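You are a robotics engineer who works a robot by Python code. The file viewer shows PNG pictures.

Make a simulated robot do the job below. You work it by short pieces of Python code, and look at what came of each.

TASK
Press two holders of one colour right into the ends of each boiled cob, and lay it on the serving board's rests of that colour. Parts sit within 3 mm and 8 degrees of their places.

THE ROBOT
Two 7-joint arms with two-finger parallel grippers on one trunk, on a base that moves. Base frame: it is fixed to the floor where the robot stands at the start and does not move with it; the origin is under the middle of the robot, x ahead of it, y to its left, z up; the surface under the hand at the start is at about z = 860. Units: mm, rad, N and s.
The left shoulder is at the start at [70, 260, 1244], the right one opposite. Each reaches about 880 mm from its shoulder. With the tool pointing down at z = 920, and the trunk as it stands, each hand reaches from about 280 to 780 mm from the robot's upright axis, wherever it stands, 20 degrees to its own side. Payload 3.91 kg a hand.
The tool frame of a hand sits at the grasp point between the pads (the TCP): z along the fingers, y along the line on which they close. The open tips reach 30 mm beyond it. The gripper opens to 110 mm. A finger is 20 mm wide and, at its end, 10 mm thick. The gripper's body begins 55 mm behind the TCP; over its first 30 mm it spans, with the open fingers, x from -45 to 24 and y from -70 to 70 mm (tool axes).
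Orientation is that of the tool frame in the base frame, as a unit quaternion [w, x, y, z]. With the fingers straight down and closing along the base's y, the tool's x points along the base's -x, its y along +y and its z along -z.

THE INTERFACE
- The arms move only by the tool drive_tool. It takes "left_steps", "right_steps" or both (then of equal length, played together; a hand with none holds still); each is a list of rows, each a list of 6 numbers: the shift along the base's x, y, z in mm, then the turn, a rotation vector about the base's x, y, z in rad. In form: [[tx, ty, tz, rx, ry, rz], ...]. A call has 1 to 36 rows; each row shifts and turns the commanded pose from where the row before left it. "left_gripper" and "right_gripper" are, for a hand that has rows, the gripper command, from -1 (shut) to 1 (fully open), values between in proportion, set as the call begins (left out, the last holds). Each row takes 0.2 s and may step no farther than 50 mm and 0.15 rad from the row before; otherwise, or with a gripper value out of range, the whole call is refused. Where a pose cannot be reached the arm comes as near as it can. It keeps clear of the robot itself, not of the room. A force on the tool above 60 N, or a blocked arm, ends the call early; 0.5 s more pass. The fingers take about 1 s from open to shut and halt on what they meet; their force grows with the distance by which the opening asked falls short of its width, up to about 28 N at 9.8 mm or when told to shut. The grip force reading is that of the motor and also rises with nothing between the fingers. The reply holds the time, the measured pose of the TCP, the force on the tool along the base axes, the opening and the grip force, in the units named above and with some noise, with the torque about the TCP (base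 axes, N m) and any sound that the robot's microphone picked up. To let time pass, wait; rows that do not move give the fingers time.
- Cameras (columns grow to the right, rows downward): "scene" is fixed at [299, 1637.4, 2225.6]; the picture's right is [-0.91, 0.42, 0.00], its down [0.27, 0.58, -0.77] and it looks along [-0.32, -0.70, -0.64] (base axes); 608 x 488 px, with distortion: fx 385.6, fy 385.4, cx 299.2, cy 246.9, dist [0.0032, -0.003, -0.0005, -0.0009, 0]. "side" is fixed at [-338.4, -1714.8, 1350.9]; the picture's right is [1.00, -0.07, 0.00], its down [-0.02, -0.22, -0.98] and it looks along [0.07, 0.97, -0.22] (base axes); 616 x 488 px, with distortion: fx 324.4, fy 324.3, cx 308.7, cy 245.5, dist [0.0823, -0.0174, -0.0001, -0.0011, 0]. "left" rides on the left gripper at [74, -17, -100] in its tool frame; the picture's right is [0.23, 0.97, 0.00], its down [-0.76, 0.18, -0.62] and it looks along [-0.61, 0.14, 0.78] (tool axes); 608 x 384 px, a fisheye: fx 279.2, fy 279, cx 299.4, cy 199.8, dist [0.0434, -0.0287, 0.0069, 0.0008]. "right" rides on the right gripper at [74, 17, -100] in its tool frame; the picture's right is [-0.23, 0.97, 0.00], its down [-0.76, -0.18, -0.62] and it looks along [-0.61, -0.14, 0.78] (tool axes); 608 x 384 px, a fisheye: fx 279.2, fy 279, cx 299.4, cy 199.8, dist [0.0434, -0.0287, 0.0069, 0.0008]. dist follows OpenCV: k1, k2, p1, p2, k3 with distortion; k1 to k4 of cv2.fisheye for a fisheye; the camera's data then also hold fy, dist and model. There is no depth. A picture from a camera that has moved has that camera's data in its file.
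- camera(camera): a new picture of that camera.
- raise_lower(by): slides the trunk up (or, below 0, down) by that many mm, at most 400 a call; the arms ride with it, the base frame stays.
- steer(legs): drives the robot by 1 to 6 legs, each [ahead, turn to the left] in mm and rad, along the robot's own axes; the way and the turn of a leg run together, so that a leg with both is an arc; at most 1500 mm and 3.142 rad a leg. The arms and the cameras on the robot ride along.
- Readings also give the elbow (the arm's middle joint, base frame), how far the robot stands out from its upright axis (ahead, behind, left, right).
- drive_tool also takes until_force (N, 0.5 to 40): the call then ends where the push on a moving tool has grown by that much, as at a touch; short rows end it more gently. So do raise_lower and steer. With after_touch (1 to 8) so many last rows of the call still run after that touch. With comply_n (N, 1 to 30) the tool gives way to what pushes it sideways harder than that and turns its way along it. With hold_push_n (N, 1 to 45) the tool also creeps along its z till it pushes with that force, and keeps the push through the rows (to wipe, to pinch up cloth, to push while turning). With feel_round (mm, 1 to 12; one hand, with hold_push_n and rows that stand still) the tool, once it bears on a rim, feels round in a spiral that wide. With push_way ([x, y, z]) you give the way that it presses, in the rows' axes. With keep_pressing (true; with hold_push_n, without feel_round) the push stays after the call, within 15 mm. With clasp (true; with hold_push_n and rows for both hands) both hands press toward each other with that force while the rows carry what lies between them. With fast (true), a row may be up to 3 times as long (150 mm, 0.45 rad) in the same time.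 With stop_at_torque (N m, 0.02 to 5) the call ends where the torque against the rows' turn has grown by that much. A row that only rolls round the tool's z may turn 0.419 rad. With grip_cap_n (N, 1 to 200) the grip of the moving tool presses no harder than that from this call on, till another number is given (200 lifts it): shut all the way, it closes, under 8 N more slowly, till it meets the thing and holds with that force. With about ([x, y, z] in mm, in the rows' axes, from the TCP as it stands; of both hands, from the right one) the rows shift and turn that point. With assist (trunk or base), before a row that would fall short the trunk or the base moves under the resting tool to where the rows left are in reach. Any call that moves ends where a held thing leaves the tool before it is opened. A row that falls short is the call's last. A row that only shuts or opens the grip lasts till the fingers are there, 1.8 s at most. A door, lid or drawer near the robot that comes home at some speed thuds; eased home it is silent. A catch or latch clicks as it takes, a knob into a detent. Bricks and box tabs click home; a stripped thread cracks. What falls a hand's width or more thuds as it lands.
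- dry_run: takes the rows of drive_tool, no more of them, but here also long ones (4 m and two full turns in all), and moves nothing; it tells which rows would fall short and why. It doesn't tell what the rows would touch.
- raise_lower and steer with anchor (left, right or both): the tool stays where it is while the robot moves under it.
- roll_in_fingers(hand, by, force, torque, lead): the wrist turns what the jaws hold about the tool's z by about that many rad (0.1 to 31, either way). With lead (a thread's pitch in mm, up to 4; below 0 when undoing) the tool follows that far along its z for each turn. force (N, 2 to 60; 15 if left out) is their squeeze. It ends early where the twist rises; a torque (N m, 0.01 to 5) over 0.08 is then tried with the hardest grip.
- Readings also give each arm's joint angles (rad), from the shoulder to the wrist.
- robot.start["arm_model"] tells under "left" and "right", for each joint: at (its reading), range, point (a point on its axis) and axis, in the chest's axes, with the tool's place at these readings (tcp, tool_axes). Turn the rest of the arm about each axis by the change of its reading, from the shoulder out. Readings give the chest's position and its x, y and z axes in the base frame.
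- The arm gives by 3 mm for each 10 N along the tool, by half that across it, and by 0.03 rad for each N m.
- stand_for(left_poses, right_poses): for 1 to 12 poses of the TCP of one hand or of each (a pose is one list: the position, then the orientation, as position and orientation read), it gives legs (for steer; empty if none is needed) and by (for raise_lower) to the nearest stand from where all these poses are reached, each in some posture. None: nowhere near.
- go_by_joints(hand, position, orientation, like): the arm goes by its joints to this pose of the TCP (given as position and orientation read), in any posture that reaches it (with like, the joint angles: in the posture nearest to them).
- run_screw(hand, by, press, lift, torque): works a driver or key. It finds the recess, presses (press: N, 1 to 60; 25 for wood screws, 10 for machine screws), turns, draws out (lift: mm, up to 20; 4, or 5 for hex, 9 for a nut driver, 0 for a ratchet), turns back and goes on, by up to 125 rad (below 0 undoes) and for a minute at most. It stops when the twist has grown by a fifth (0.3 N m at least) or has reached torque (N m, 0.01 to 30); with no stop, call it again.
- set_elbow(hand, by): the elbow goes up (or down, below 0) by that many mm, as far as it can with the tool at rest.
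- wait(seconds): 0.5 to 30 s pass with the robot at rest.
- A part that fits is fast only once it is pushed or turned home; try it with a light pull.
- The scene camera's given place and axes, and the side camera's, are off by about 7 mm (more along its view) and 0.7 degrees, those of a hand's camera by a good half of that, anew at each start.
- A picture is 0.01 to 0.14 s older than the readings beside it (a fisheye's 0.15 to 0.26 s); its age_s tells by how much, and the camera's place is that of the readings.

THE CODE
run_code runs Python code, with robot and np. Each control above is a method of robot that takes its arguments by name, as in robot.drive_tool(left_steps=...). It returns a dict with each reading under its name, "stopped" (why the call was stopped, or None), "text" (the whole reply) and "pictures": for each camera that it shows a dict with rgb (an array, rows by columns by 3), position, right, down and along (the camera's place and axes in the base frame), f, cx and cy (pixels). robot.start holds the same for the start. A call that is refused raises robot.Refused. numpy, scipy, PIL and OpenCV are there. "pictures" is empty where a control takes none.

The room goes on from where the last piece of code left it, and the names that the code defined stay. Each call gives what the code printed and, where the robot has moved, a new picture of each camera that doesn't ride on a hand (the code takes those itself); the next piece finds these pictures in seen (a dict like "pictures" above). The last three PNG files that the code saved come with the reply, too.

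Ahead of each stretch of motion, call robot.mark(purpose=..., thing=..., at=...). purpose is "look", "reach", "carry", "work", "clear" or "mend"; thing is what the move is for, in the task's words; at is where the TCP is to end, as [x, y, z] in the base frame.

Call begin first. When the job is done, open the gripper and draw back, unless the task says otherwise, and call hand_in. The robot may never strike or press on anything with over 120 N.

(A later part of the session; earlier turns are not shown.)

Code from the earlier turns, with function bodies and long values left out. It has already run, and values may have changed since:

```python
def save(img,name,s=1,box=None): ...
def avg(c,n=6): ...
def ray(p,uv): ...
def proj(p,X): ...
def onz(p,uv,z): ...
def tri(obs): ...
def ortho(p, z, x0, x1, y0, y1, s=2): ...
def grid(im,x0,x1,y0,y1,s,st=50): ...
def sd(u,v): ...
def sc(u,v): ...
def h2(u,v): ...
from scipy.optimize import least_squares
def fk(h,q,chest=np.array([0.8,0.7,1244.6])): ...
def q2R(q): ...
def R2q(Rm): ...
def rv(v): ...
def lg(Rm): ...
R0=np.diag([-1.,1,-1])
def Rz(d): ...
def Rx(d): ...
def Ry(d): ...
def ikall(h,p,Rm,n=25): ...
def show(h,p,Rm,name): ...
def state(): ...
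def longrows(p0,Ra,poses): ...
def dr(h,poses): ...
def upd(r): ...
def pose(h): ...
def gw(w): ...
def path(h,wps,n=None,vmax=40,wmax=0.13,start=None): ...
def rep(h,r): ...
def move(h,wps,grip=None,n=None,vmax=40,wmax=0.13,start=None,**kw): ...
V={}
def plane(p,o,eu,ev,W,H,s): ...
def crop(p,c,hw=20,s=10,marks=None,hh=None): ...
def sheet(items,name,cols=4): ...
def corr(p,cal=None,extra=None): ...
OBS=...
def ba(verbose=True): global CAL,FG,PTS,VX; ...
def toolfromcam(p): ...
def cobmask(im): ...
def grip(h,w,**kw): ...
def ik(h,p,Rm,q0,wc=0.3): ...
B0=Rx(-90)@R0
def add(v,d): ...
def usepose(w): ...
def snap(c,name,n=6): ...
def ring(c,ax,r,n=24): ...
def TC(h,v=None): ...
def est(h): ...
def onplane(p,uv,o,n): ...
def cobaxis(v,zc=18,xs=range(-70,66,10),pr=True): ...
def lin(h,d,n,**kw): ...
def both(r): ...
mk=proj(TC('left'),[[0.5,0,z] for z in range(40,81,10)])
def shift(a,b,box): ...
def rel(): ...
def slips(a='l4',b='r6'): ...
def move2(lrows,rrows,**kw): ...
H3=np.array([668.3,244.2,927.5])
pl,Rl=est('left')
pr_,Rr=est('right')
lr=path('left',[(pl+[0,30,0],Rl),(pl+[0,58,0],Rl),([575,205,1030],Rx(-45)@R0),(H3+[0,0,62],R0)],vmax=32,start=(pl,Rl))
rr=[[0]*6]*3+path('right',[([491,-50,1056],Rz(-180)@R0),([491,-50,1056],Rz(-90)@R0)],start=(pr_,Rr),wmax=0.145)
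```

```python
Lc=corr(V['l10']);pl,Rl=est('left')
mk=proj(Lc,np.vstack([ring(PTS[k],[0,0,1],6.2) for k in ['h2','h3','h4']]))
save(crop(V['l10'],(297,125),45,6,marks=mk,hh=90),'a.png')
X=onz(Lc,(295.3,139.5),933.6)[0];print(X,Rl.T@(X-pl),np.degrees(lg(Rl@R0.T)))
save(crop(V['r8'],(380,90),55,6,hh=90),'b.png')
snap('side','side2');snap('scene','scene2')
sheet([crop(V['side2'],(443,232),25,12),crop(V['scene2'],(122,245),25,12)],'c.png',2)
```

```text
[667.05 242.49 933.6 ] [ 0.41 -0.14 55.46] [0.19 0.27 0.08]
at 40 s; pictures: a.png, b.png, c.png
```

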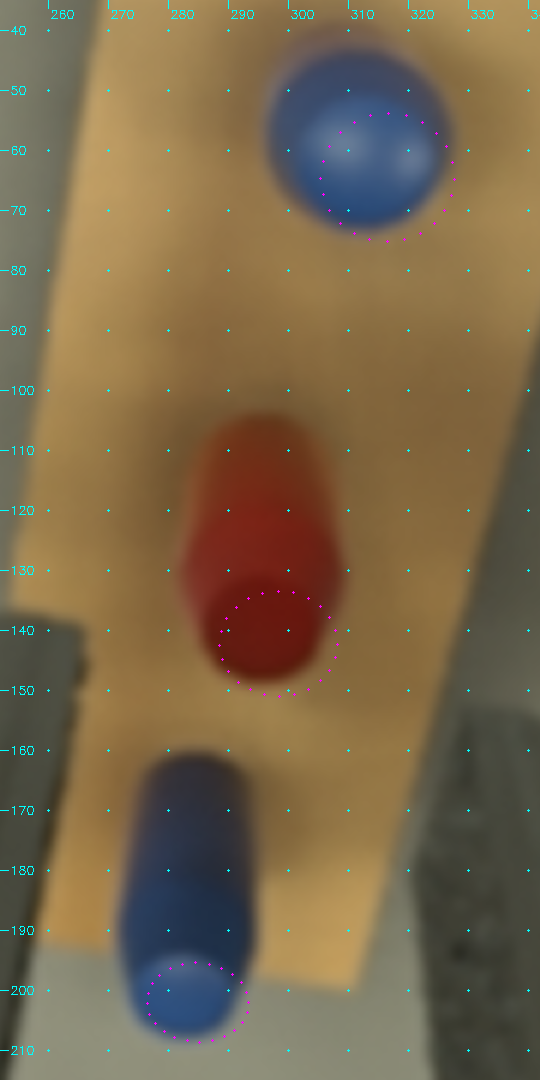

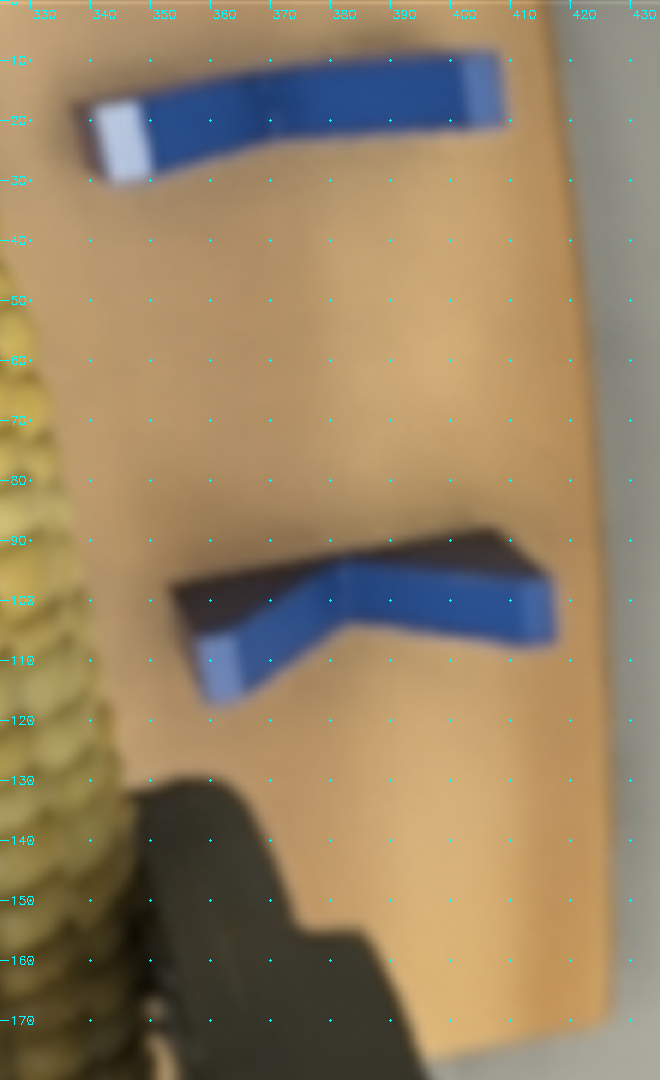

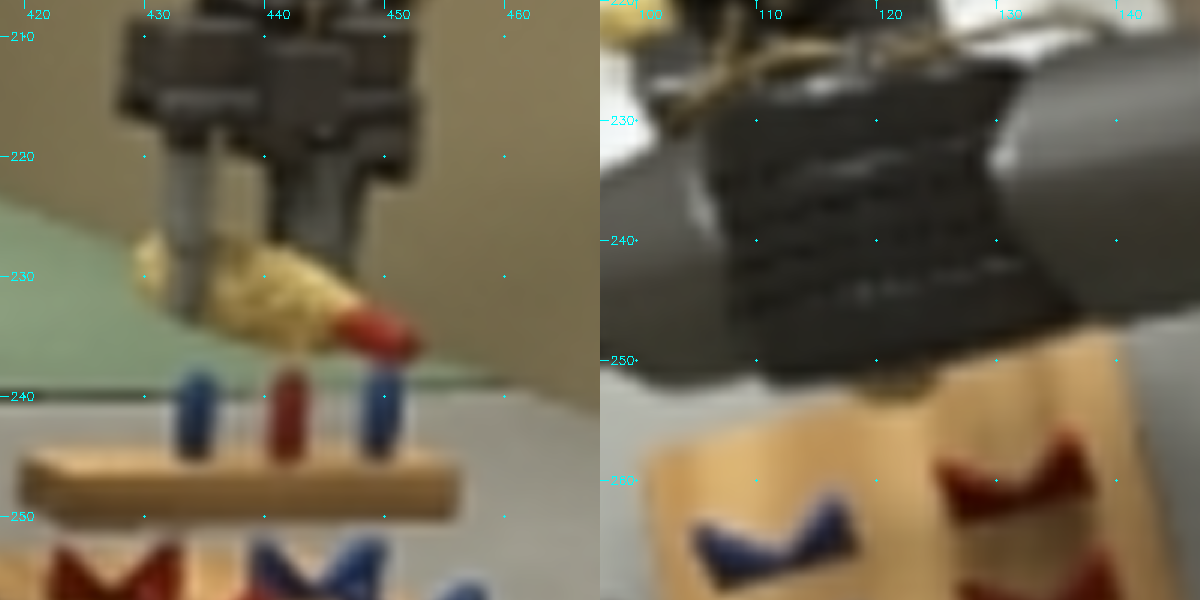

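```python
add('l10',{'h2':(312.3,62),'h3':(295.3,139.7),'h4':(282.5,201),'bFL':(151,22),'cBL':(84.5,133.5)})
add('r8',{'uLF+t':(408,8),'uLF-t':(409.7,21.2),'uRF+t':(417,96),'uRF-t':(418,107.3),'uRF+b':(407.3,87.6),'uRN+b':(352.7,97.3),'uLN+b':(336.3,17),'bFR':(426.7,170.7)})
robot.mark(purpose='reach',thing='second red holder',at=[667.2,242.8,927.5])
r=move('left',[([667.2,242.8,927.5],R0)],vmax=20,start=(pl,Rl))
snap('left','l11');print(est('left')[0],shift('l2','l11',(277,165,311,216)))
mk=proj(TC('left'),np.vstack([ring([0,0,39.5],[0,0,1],8.5),ring([0,0,-6.3],[0,0,1],6.2)]))
save(crop(V['l11'],(290,190),70,7,marks=mk),'b.png')
```

```text
left t 41.1 stop None p [667.1 241.9 928.8] F [0.5, 0.0, 0.3] T [-0.03, -0.01, 0.01] w 33.4 gf 0.0 q [1.67, 0.218, -2.173, 0.918, -1.145, 0.419, 2.334]
   extra {"left joints allow a turn about the tool's z of": [5.585, -0.873]}
   err [-0.1 -0.9  1.3] [ 0.   -0.23  0.11]
[667.78 242.51 929.11] (np.float64(-0.4), np.float64(-1.2), 0.98)
at 41 s; pictures: scene, side, b.png
```

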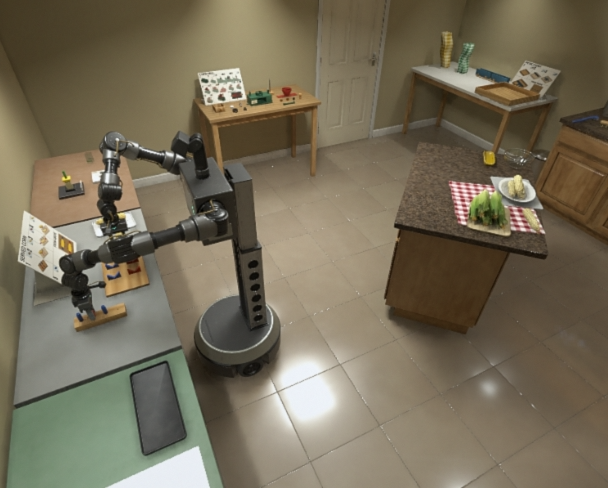

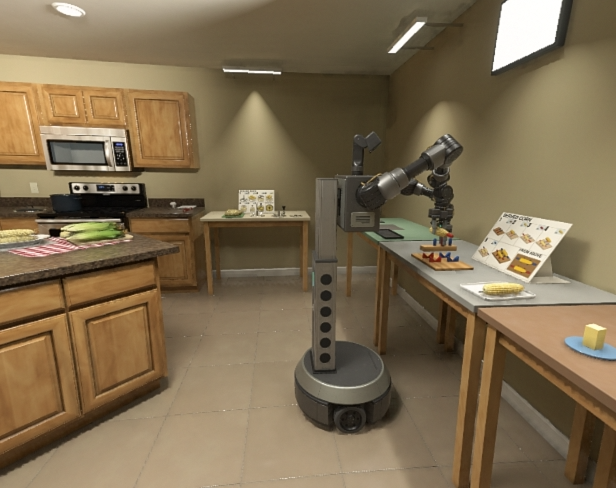

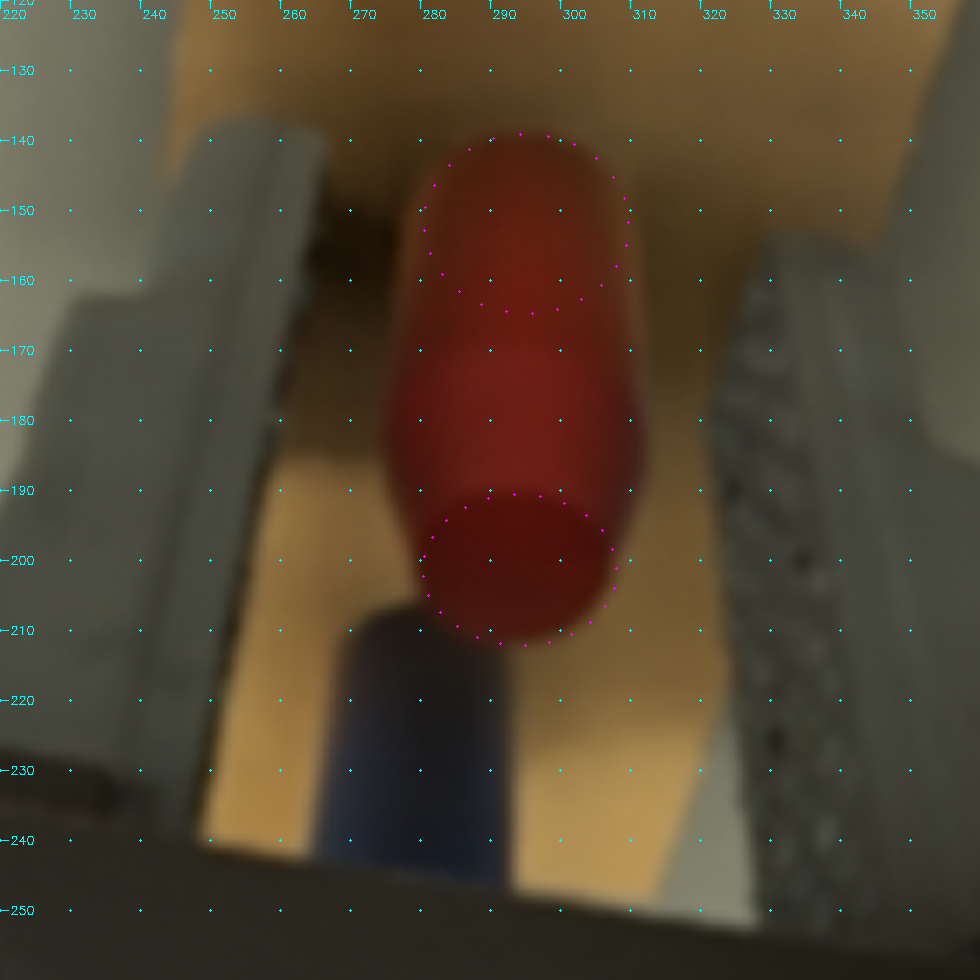

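```python
r=grip('left',0)
assert 15<r['left_grip_width']<20
pr_,Rr=est('right');hole=pr_+Rr@[72.5,-0.7,17.5];print(hole)
T=hole+[0,64+9,0]
robot.mark(purpose='carry',thing='second red holder',at=T.tolist())
p,Ra=est('left')
r=move('left',[(p+[0,0,20],Ra),(p+[0,0,50],Ra),(p+[-25,-25,88],Rx(-15)@R0),([530,150,1035],Rx(-68)@R0),(T,B0)],vmax=28,start=(p,Ra))
snap('left','l12');snap('right','r9');rel()
mk=proj(TC('left'),[[0.5,0,z] for z in range(40,91,10)])
save(crop(V['l12'],(295,150),50,8,marks=mk,hh=70),'a.png')
save(crop(V['r9'],(275,40),70,8,hh=45),'b.png')
```

```text
left t 41.8 stop None p [667.4 241.8 928.5] F [0.5, -0.2, -0.8] T [0.0, -0.03, -0.01] w 17.4 gf 28.0 q [1.669, 0.218, -2.175, 0.916, -1.143, 0.419, 2.334]
   extra {'left_mean force': [-0.19, -0.05, -0.19], 'right_mean force': [0.11, -0.25, -2.21], "left joints allow a turn about the tool's z of": [5.585, -0.873]}
[ 489.22   22.14 1037.66]
left t 45.3 stop None p [ 488.6   97.3 1036. ] F [-0.4, 0.1, -0.3] T [-0.02, 0.01, -0.03] w 17.4 gf 27.9 q [0.991, 0.853, -1.374, 1.843, -0.155, 0.588, 2.627]
   extra {"left joints allow a turn about the tool's z of": [5.934, -0.349]}
   err [-0.62  2.16 -1.66] [-0.    0.16  0.  ]
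   L [ 488.58   96.88 1036.24] R [ 490.08  -50.27 1055.14] holder face in right tool [107.65  -1.37  18.89] axis [-57.3   -0.13  -0.07]
at 45 s; pictures: scene, side, a.png, b.png
```

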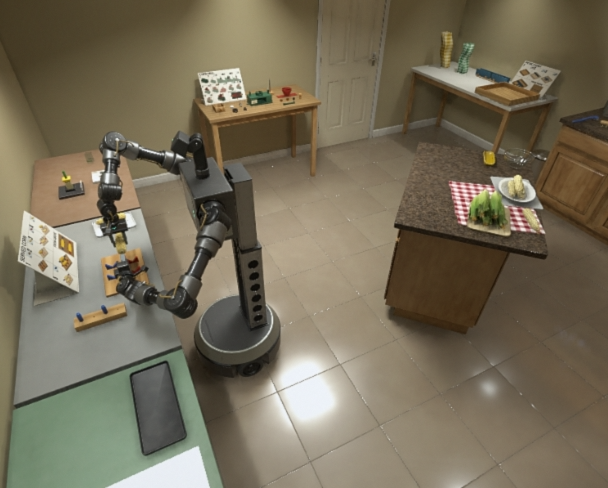

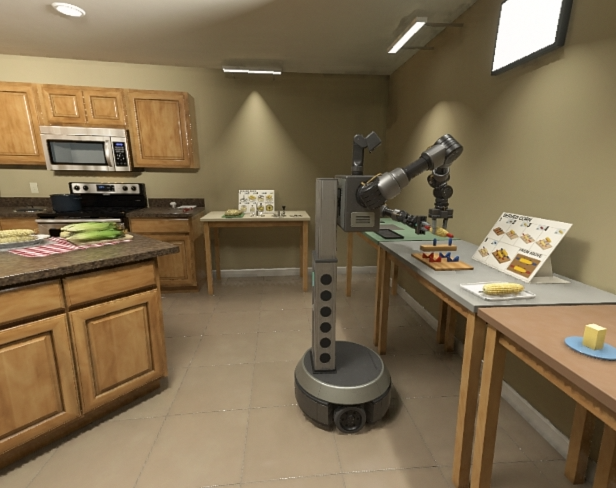

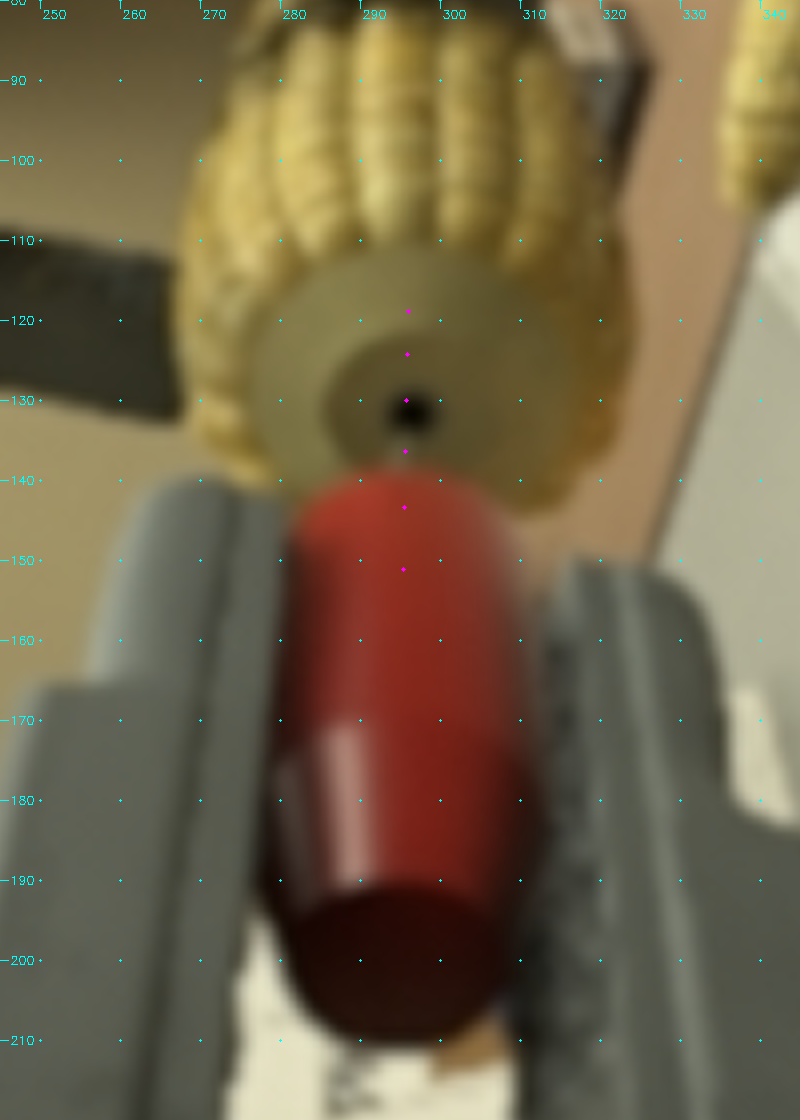

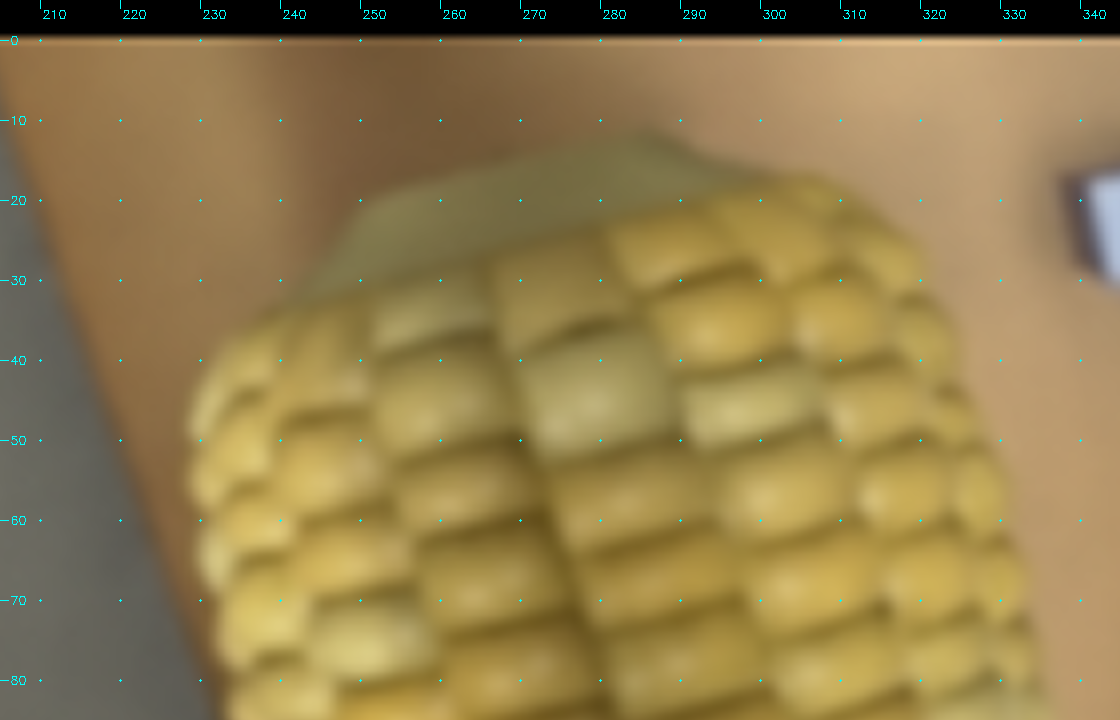

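```python
print(onz(TC('left'),(296.2,131.7),74))
pl,Rl=est('left')
robot.mark(purpose='carry',thing='second red holder',at=(pl+[2.7,-7.5,-0.3]).tolist())
r=lin('left',[2.7,-7.5,-0.3],2)
snap('left','l13');snap('right','r10');rel()
save(crop(V['l13'],(295,130),40,10,marks=mk,hh=35),'a.png')
mkr=proj(TC('right'),[[x,-0.7,18] for x in (72.5,75,77.5,80)])
save(crop(V['r10'],(270,25),50,10,hh=30,marks=mkr),'b.png')
```

```text
[[-2.46  0.98 74.  ]]
t 46.2 stop: None {}
   left [491.0, 88.3, 1036.9] F [0.0, 0.6, -0.7] T [-0.02, -0.03, 0.01] w 17.4
   right [490.4, -50.3, 1055.1] F [-0.3, 0.8, -1.8] T [0.02, 0.01, -0.01] w 42.2
   L [ 490.89   88.66 1037.11] R [ 490.07  -50.32 1055.14] holder face in right tool [99.47  0.89 18.02] axis [-57.3   -0.19  -0.06]
at 46 s; pictures: scene, side, a.png, b.png
```

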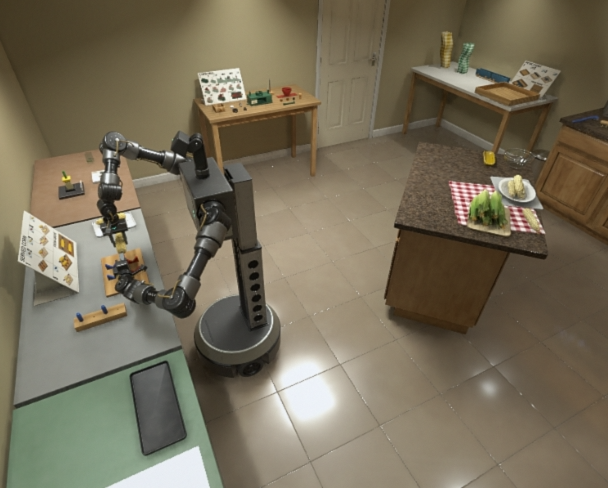

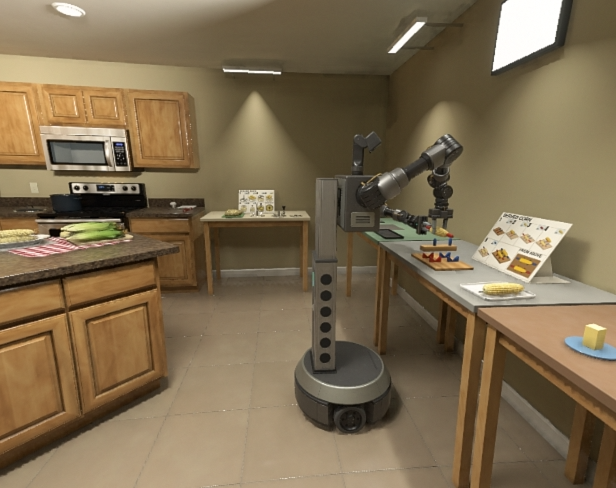

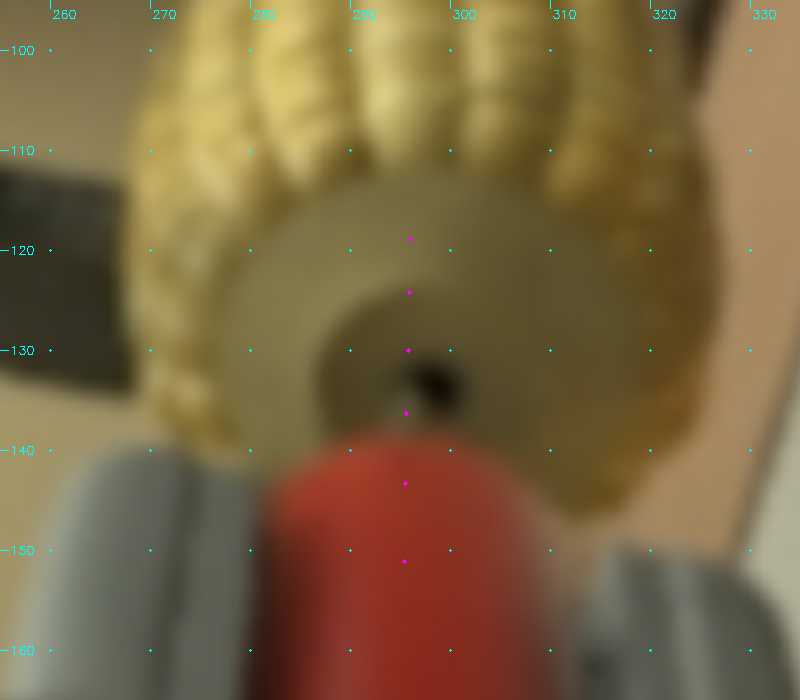

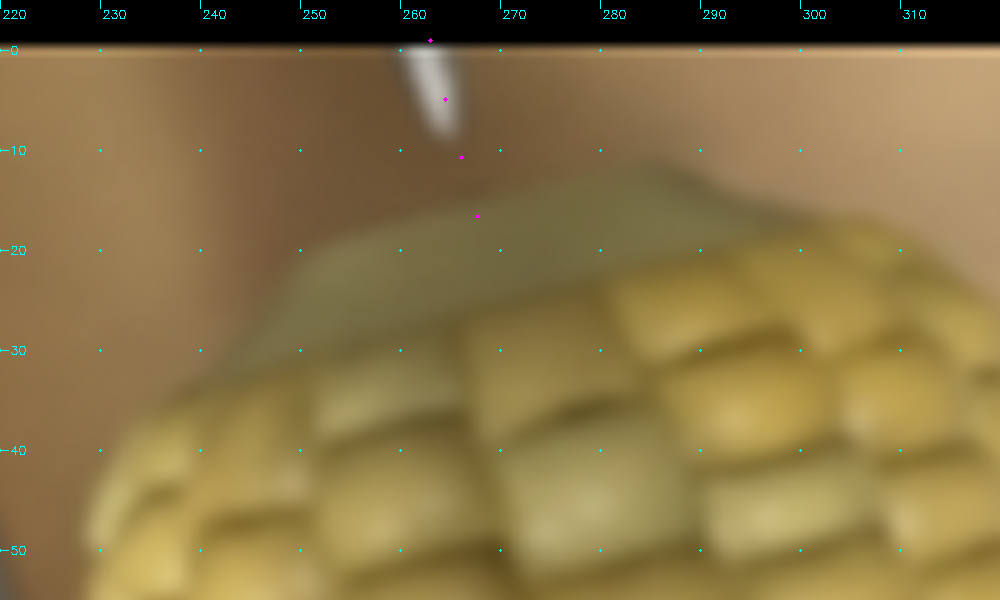

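```python
pl,Rl=est('left')
robot.mark(purpose='work',thing='second red holder',at=(pl+[0.5,-28,-1.7]).tolist())
rows=[[0.5,-1,-1.7,0,0,0],[0,-2,0,0,0,0]]+[[0,-3,0,0,0,0]]*4
r=upd(robot.drive_tool(left_steps=rows,until_force=5));both(r);f=rel()
if r['stopped'] is None and abs(r['left_ft_force'][1])<4:
    r=lin('left',[0,-30,0],11,until_force=27,still=2);rel()
slips('l12','r9')
save(crop(V['lt'],(295,150),50,8,marks=mk,hh=70),'a.png')
save(crop(V['rt'],(270,25),50,10,hh=30,marks=mkr),'b.png')
```

```text
t 48.0 stop: None {}
   left [492.0, 75.8, 1033.3] F [-0.1, 4.9, 0.2] T [-0.01, -0.02, -0.04] w 17.4
   right [491.9, -52.0, 1054.6] F [0.2, -3.8, -2.1] T [-0.08, 0.01, -0.01] w 42.2
   L [ 492.27   75.83 1034.06] R [ 491.37  -51.61 1055.11] holder face in right tool [88.06  0.66 20.57] axis [-57.3   -0.1    0.32]
   holder shift -0.1 -0.2 0.98 | cob shift -0.1 0.1 1.0 0.1 0.1 1.0
at 48 s; pictures: scene, side, a.png, b.png
```

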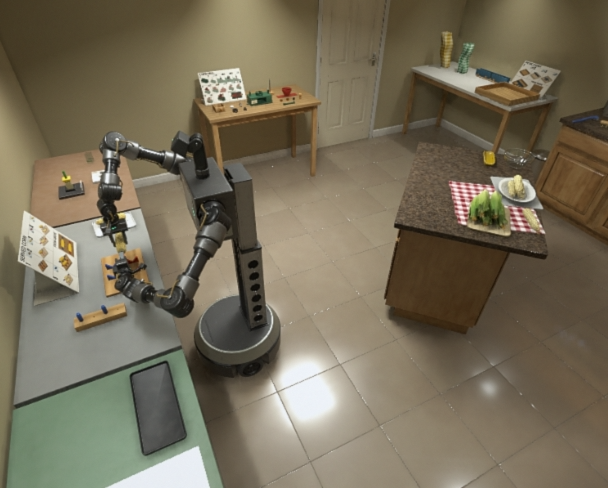

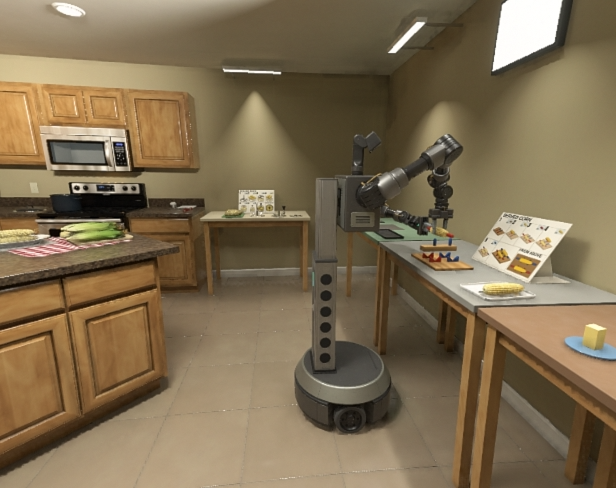

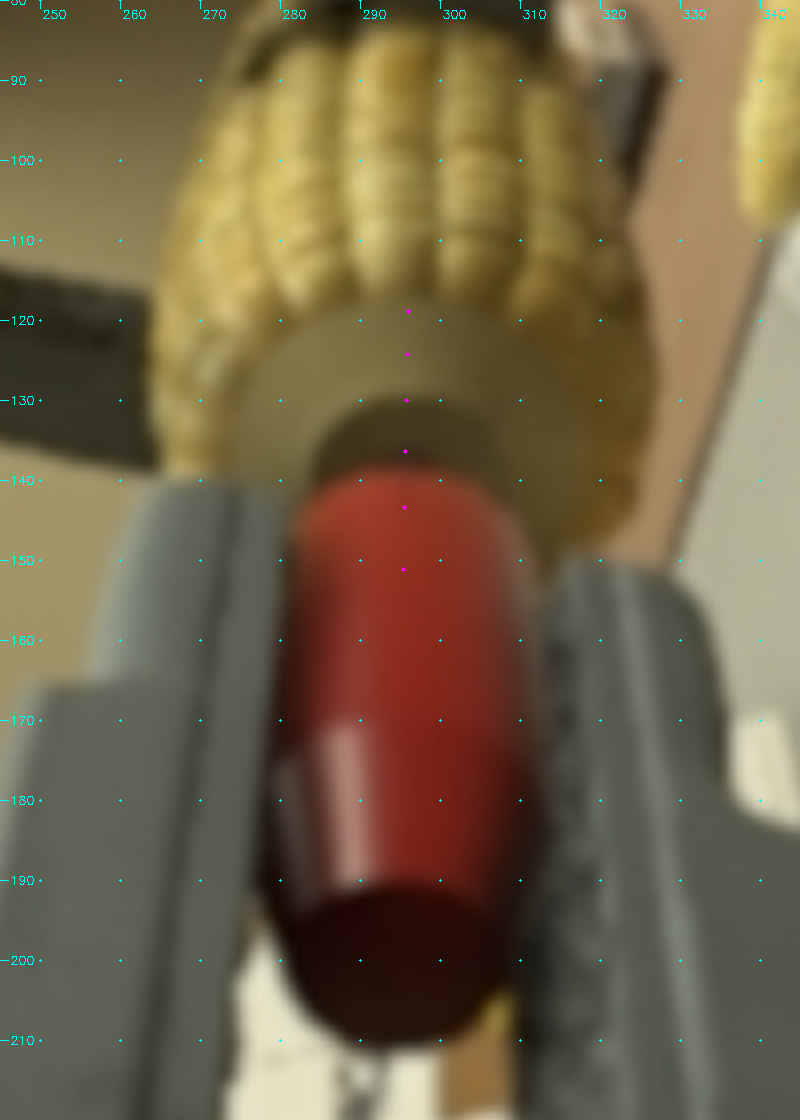

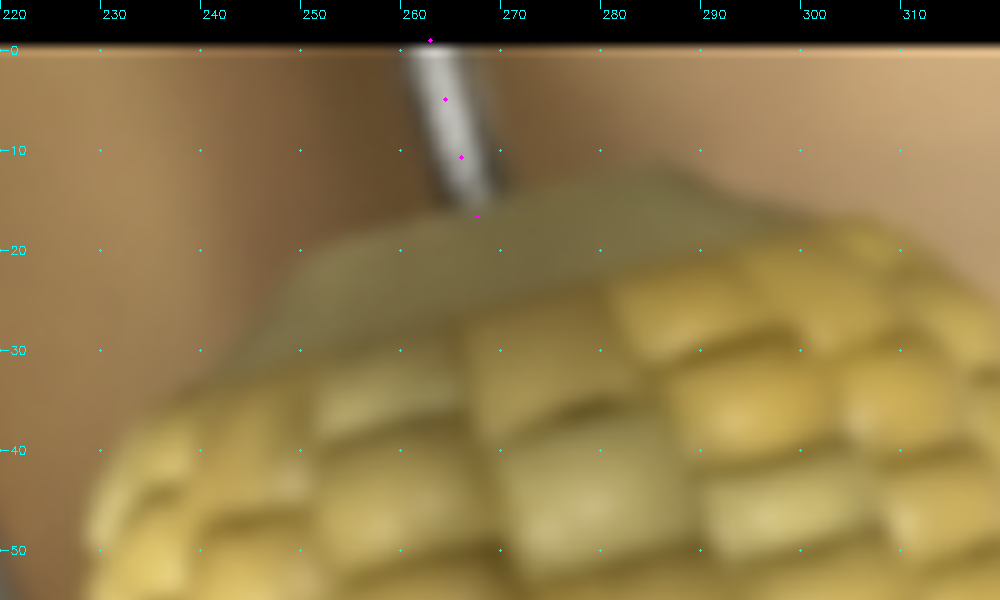

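```python
r=lin('left',[0,-30,0.6],11,until_force=25,still=2);rel()
slips('l12','r9')
save(crop(V['rt'],(270,25),50,10,hh=30,marks=mkr),'b.png')
```

```text
t 50.7 stop: None {'left_mean force': [-1.87, 23.76, -1.81], 'right_mean force': [1.18, -23.38, -0.45], 'heard': 'snap'}
   left [494.3, 53.2, 1033.0] F [-1.6, 22.7, -2.2] T [-0.16, 0.0, -0.1] w 17.4
   right [491.5, -58.5, 1054.7] F [0.7, -22.8, -1.2] T [-0.18, -0.02, -0.09] w 42.6
   L [ 493.97   53.81 1033.98] R [ 491.78  -59.38 1055.39] holder face in right tool [74.07  1.38 20.09] axis [-57.29   0.62   1.03]
   holder shift 0.2 -0.2 0.97 | cob shift 0.1 0.1 0.99 0.1 0.1 0.99
at 51 s; pictures: scene, side, b.png
```

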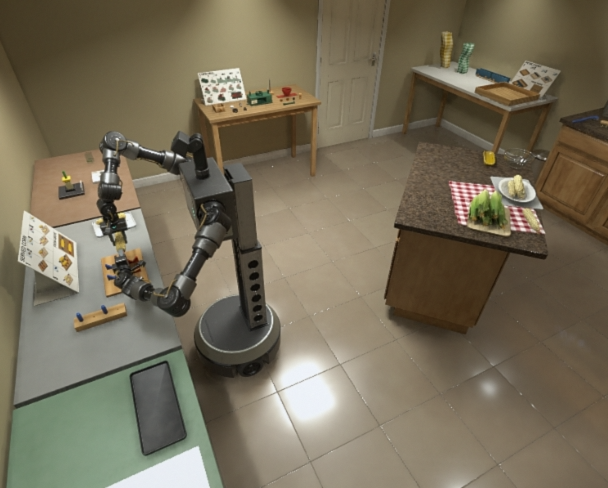

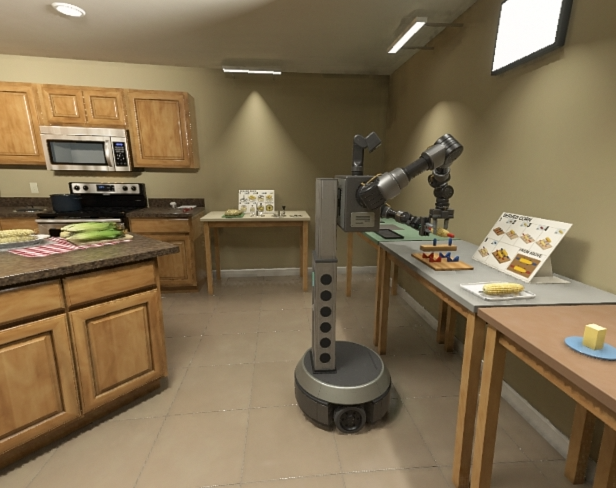

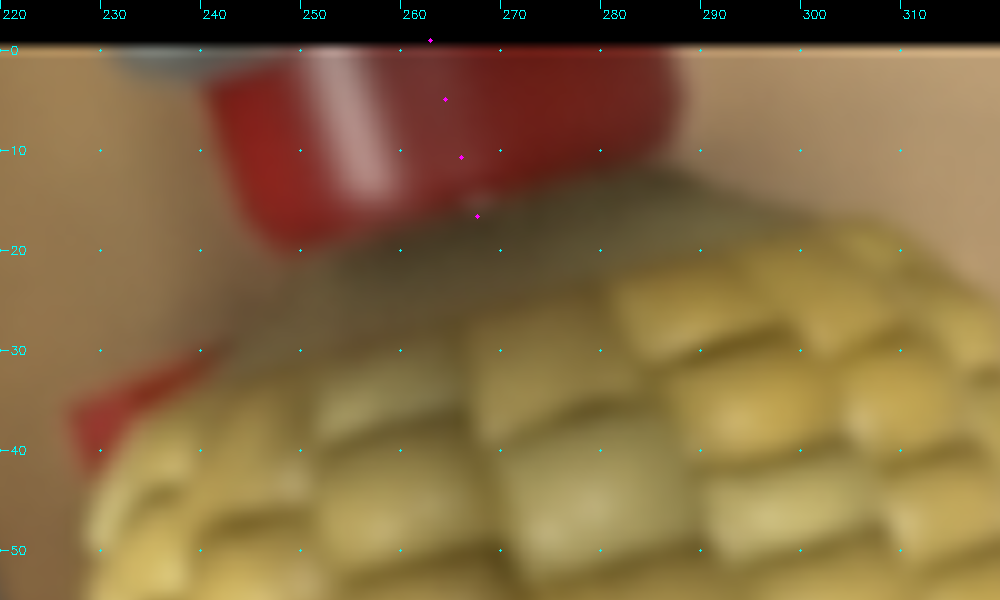

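```python
V['l14']=V['lt']
r=lin('left',[-0.5,21,0],6,still=2);rel();slips('l12','r9')
print(shift('l14','lt',(235,100,320,134)))
V['r11']=V['rt'];V['l15']=V['lt']
ba()
save(V['r11']['rgb'],'b.png',2)
```

```text
t 52.4 stop: None {'left_mean force': [1.14, -2.69, -1.48], 'right_mean force': [-0.62, 3.08, -1.3]}
   left [490.5, 63.4, 1036.0] F [0.7, -3.2, -0.9] T [0.06, -0.02, 0.06] w 17.4
   right [489.8, -49.1, 1055.8] F [-1.7, 2.7, -0.3] T [0.1, 0.02, -0.03] w 42.5
   L [ 491.03   63.64 1037.13] R [ 490.12  -49.09 1055.79] holder face in right tool [73.12  1.15 19.13] axis [-57.3   -0.19  -0.24]
   holder shift 0.4 -0.1 0.97 | cob shift -0.1 0.2 1.0 -0.1 -0.1 0.99
(np.float64(-0.1), np.float64(0.4), 0.97)
right [[0.2, -0.3], [-0.4, -0.1], [0.2, -0.4], [-0.2, -0.0], [0.2, -0.5], [0.4, 0.8], [-0.1, 0.1]]
left [[-0.1, 0.2], [-0.2, -0.2], [0.1, -0.5], [-0.3, 0.2]]
bNR [ 423.16 -190.12  875.55] {'right0': [-0.0, 0.3], 'r2': [0.2, 0.3], 'side0': [0.3, -1.0], 'l4': [0.5, 0.1]}
bNL [415.31 109.35 876.26] {'right0': [0.4, -0.9], 'r2': [1.4, 0.4], 'left0': [-0.2, 0.2], 'side0': [-0.5, 0.1], 'l4': [-0.3, 0.5]}
bFR [ 620.79 -185.28  875.09] {'right0': [0.3, -0.3], 'r2': [-0.2, 0.4], 'left0': [-0.4, 0.2], 'side0': [-0.1, -0.1], 'scene0': [-0.1, 0.2], 'r5': [-0.9, -0.5], 'l4': [0.9, 1.0], 'r8': [-0.5, 0.1]}
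bFL [613.7  113.83 874.93] {'left0': [-0.3, -0.2], 'scene0': [-0.3, 0.1], 'l1': [0.7, -0.1], 'l10': [-0.4, 0.0]}
rR [442.47 -87.95 876.99] {'right0': [-0.2, 0.3], 'r2': [0.3, -0.1], 'r5': [0.2, 0.3]}
rL [440.43  -3.33 877.17] {'right0': [0.2, 0.3], 'r2': [0.5, 0.0]}
uR [538.22 -85.18 877.18] {'right0': [0.0, 0.1], 'r2': [0.1, 0.0]}
tip1 [ 450.06 -457.57  889.31] {'right0': [-1.3, 0.2], 'r1': [-0.3, 0.6], 'r2': [-1.0, -0.6], 'scene0': [0.4, -0.5], 'side0': [-0.1, 0.7]}
kNR [538.14 209.37 890.91] {'right0': [-0.0, 0.3], 'left0': [-0.2, -0.6], 'l1': [0.1, 0.2]}
kNL [535.56 269.51 890.78] {'right0': [-0.1, -0.3], 'left0': [-0.2, 0.2], 'l1': [0.1, 0.0]}
cBR [ 742.95 -393.46  865.19] {'r1': [-0.3, -0.1], 'scene0': [-0.6, -0.2], 'side0': [0.2, -0.3]}
cBL [732.18  26.67 864.98] {'left0': [-0.0, 0.1], 'scene0': [0.9, 0.5], 'side0': [-0.1, -0.7], 'l1': [-0.2, 0.0], 'r5': [0.3, -0.4], 'l10': [0.1, 0.4]}
cTL [ 883.04   29.74 1126.61] {'left0': [-0.0, 0.2], 'scene0': [0.2, -0.0], 'side0': [0.1, 0.3]}
uLN+b [534.47   9.81 877.93] {'l1': [-0.2, -0.2], 'left0': [0.6, -0.3], 'l4': [-0.1, -0.1], 'r8': [0.2, -0.1]}
uLF+b [595.11  10.4  876.11] {'l1': [-0.0, -0.1], 'left0': [0.1, 0.3], 'l4': [0.1, -0.1]}
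uRN+b [536.56 -73.69 879.01] {'l1': [-0.7, 0.2], 'left0': [0.4, 0.0], 'l4': [0.3, 0.2], 'r8': [-0.2, -0.1]}
uRF+b [596.33 -72.21 877.93] {'l1': [-0.3, 0.6], 'left0': [0.0, -0.0], 'l4': [0.4, -0.2], 'r8': [-0.2, -0.1]}
uLF-t [595.22  -0.22 906.53] {'l1': [0.4, -0.2], 'r5': [-0.0, 0.1], 'right0': [-0.2, -0.2], 'l4': [-0.2, -0.6], 'r8': [0.4, -0.2]}
uLF+t [594.96  11.72 905.98] {'l1': [0.1, -0.2], 'r5': [-0.2, -0.1], 'right0': [-0.0, -0.7], 'l4': [-0.5, 0.1], 'r8': [0.1, -0.0]}
uRF-t [597.05 -84.28 907.29] {'l1': [-0.0, -0.0], 'r5': [-0.1, -0.0], 'right0': [0.3, -0.3], 'r8': [0.1, 0.1]}
uRF+t [596.87 -72.56 906.72] {'l1': [-0.1, -0.1], 'r5': [0.0, -0.1], 'right0': [0.3, -0.6], 'r8': [0.4, 0.1]}
rLF+b [498.29  10.5  878.55] {'l1': [0.0, 0.0], 'left0': [-0.0, -0.5], 'l4': [-0.2, 0.2]}
h1 [566.7  240.28 936.84] {'l1': [-0.1, -0.2], 'right0': [0.1, 0.3], 'left0': [0.3, 0.2], 'side0': [0.0, 0.1], 'scene0': [0.0, 0.0]}
h2 [616.79 241.72 936.69] {'l1': [-0.4, -0.1], 'right0': [-0.3, 0.4], 'side0': [0.1, 0.1], 'scene0': [-0.2, -0.0], 'l10': [0.4, -0.0]}
h3 [666.55 243.39 937.05] {'l1': [0.0, -0.2], 'right0': [-0.1, 0.6], 'side0': [0.1, 0.2], 'scene0': [-0.3, -0.2], 'l10': [0.1, -0.0]}
rRN-t [442.01 -88.09 904.86] {'r5': [0.0, 0.3], 'right0': [-0.5, 0.0]}
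rRN+t [441.54 -77.24 908.47] {'r5': [0.2, 0.1], 'right0': [-0.2, 0.6], 'l4': [0.3, -0.1]}
h4 [716.59 245.24 936.91] {'right0': [0.0, 0.6], 'side0': [-0.1, 0.4], 'scene0': [0.1, 0.1], 'l10': [0.0, -0.1]}
rRN+b [442.46 -78.03 877.89] {'l4': [0.2, -0.1], 'left0': [-0.3, 0.3]}
rRF+b [500.67 -73.19 879.16] {'l4': [-0.0, 0.0], 'left0': [0.0, -0.0]}
rLN+b [440.28   5.31 876.16] {'l4': [-0.1, -0.0], 'left0': [0.3, -0.1]}
{'left': array([ 1.59,  2.71, -7.2 ,  6.34,  4.04,  1.04]), 'right': array([-4.13,  4.29, -1.11,  4.69,  1.83, -9.54]), 'scene': array([ 0.11,  2.18, -3.69,  1.28, -2.08, -0.48]), 'side': array([ 1.6 , -0.5 , -3.03, -3.78,  6.05, -0.65])} [ 9.54 27.82  0.68] sd [0.4  0.66 0.74 2.21 2.08 1.46 0.35 0.72 0.81 2.39 1.97 1.49]
{'l1': array([-0.4 , -0.77, -0.47,  1.7 , -1.6 , -0.72]), 'l10': array([ 0.78,  0.26, -0.16, -0.25,  0.65, -0.79]), 'l4': array([ 0.85,  1.88,  0.63, -1.42,  2.92,  4.79]), 'left0': array([-0.03,  0.12, -0.04, -0.41, -0.21, -0.7 ]), 'r1': array([-0.55,  0.45,  0.14, -1.25, -1.55, -0.31]), 'r2': array([ -0.44,   0.23,   2.27,  -0.19,   3.69, -14.28]), 'r5': array([-0.02,  0.08, -0.42,  0.82, -0.54,  0.87]), 'r8': array([ 0.86, -0.16, -0.58,  0.84,  0.73,  1.  ]), 'right0': array([-0.71,  0.72, -0.12, -1.01, -2.04,  0.96])}
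at 52 s; pictures: scene, side, b.png
```

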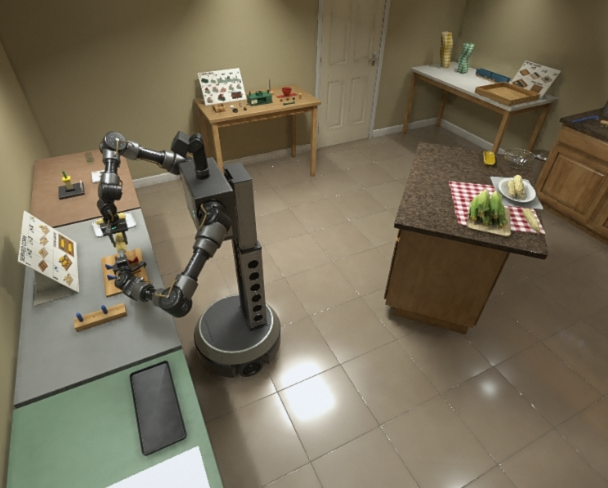

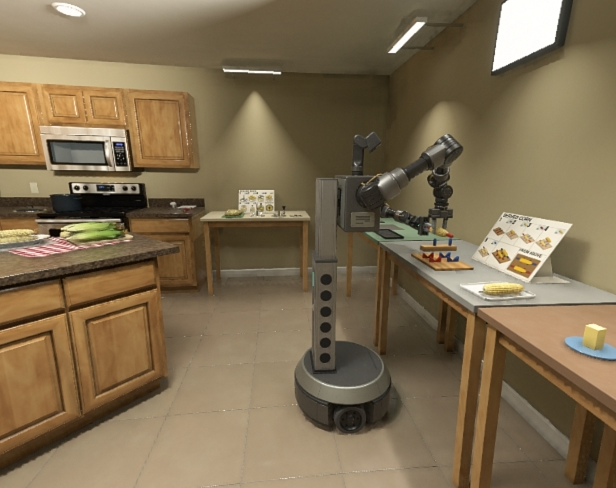

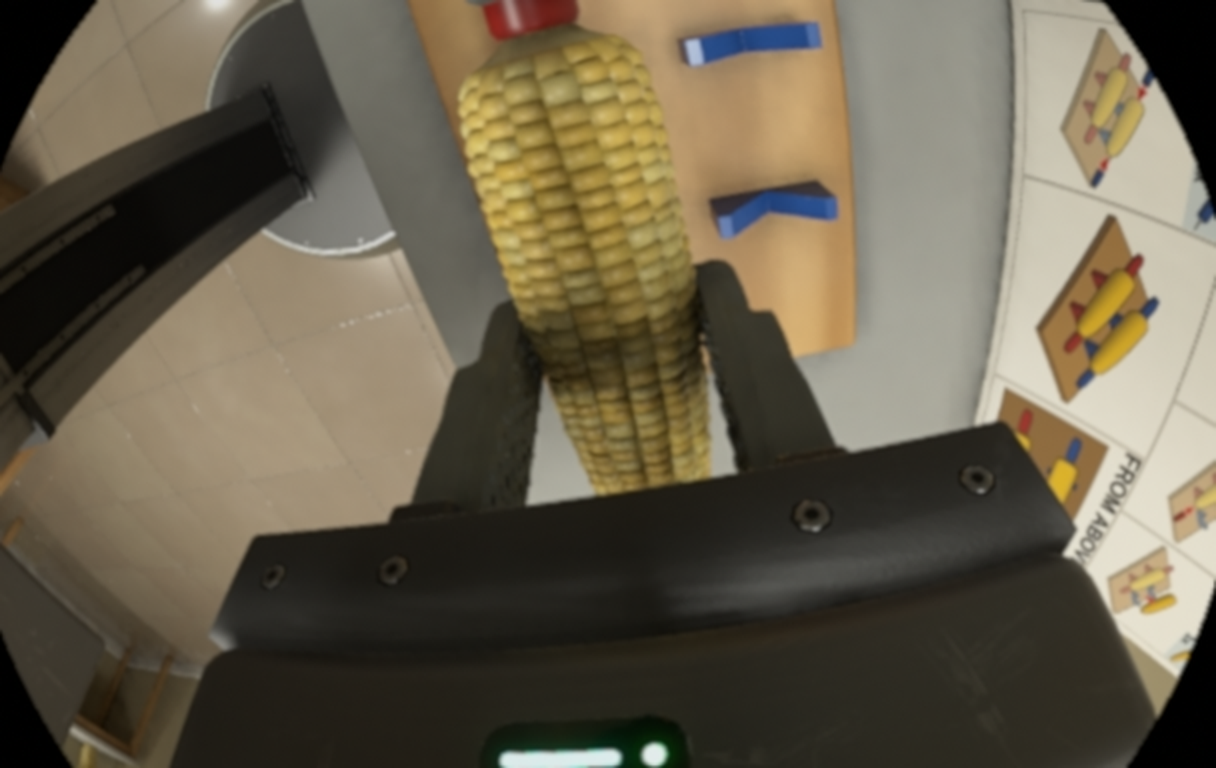

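```python
Lc=corr(V['l4'],None,VX['l4'])
bx=(PTS['bFR']+PTS['bFL']-PTS['bNR']-PTS['bNL'])/2;by=(PTS['bNL']+PTS['bFL']-PTS['bNR']-PTS['bFR'])/2
print(bx,by,np.degrees(np.arctan2(bx[1],bx[0])),np.degrees(np.arctan2(-by[0],by[1])),np.mean([PTS[k] for k in ['bFR','bFL','bNR','bNL']],0))
# structured fit of the rests to the triangulated corners
names={'rR':'rRN-b','rL':'rLN-b','uR':'uRN-b'}
def rest_pt(n,x):
    cx,cy,z0,yaw,rowd,sp,ln,th,hh=x
    l=np.array([{'r':-1,'u':1}[n[0]]*rowd/2+{'N':-1,'F':1,'M':0}[n[2]]*ln/2,{'R':-1,'L':1}[n[1]]*sp/2+{'-':-1,'+':1}[n[3]]*th/2,{'b':0,'t':hh}[n[4]]])
    return np.array([cx,cy,z0])+Rz(yaw)@l
ks=[k for k in OBS if len(names.get(k,k))==5 and names.get(k,k)[0] in 'ru']
def f(x): return np.concatenate([proj(corr(V[v],None,VX.get(v)),rest_pt(names.get(k,k),x))[0]-uv for k in ks for v,uv in OBS[k].items()])
s=least_squares(f,[518,-38,876,1.4,96,84,60,12,30],loss='soft_l1');RM=s.x;print(RM,np.std(s.fun))
for n,uv in {'rRM+b':(424.5,101),'rLM+b':(459.3,128.5),'uRM+b':(396.3,166.3),'uLM+b':(418.5,206)}.items():
    print(n,onplane(Lc,uv,rest_pt(n,RM),Rz(RM[3])@[0,1,0]),rest_pt(n,RM))
allr=[a+b+c+d+e for a in 'ru' for b in 'RL' for c in 'NF' for d in '+-' for e in 'bt']
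save(crop(V['r11'],(380,70),55,6,hh=70,marks=proj(corr(V['r11']),[rest_pt(n,RM) for n in allr[16:]])),'a.png')
save(crop(V['l15'],(440,170),80,5,hh=100,marks=proj(corr(V['l15']),[rest_pt(n,RM) for n in allr if '+' in n])),'b.png')
print('blunt face in right tool',onz(TC('right'),(268,15.3),19))
```

```text
[198.01   4.66  -0.9 ] [ -7.47 299.29   0.28] 1.3493189900676603 1.4289648133783603 [518.24 -38.06 875.46]
[518.29 -38.41 877.69   1.56  95.35  84.32  59.65  11.58  29.24] 0.4091938763961536
rRM+b [[472.24 -76.05 883.94]] [471.63 -76.06 877.69]
rLM+b [[469.15   8.22 883.19]] [469.33   8.23 877.69]
uRM+b [[566.41 -73.48 882.9 ]] [566.94 -73.47 877.69]
uLM+b [[564.44  10.82 882.43]] [564.65  10.82 877.69]
blunt face in right tool [[73.6  -0.93 19.  ]]
at 52 s; pictures: a.png, b.png
```

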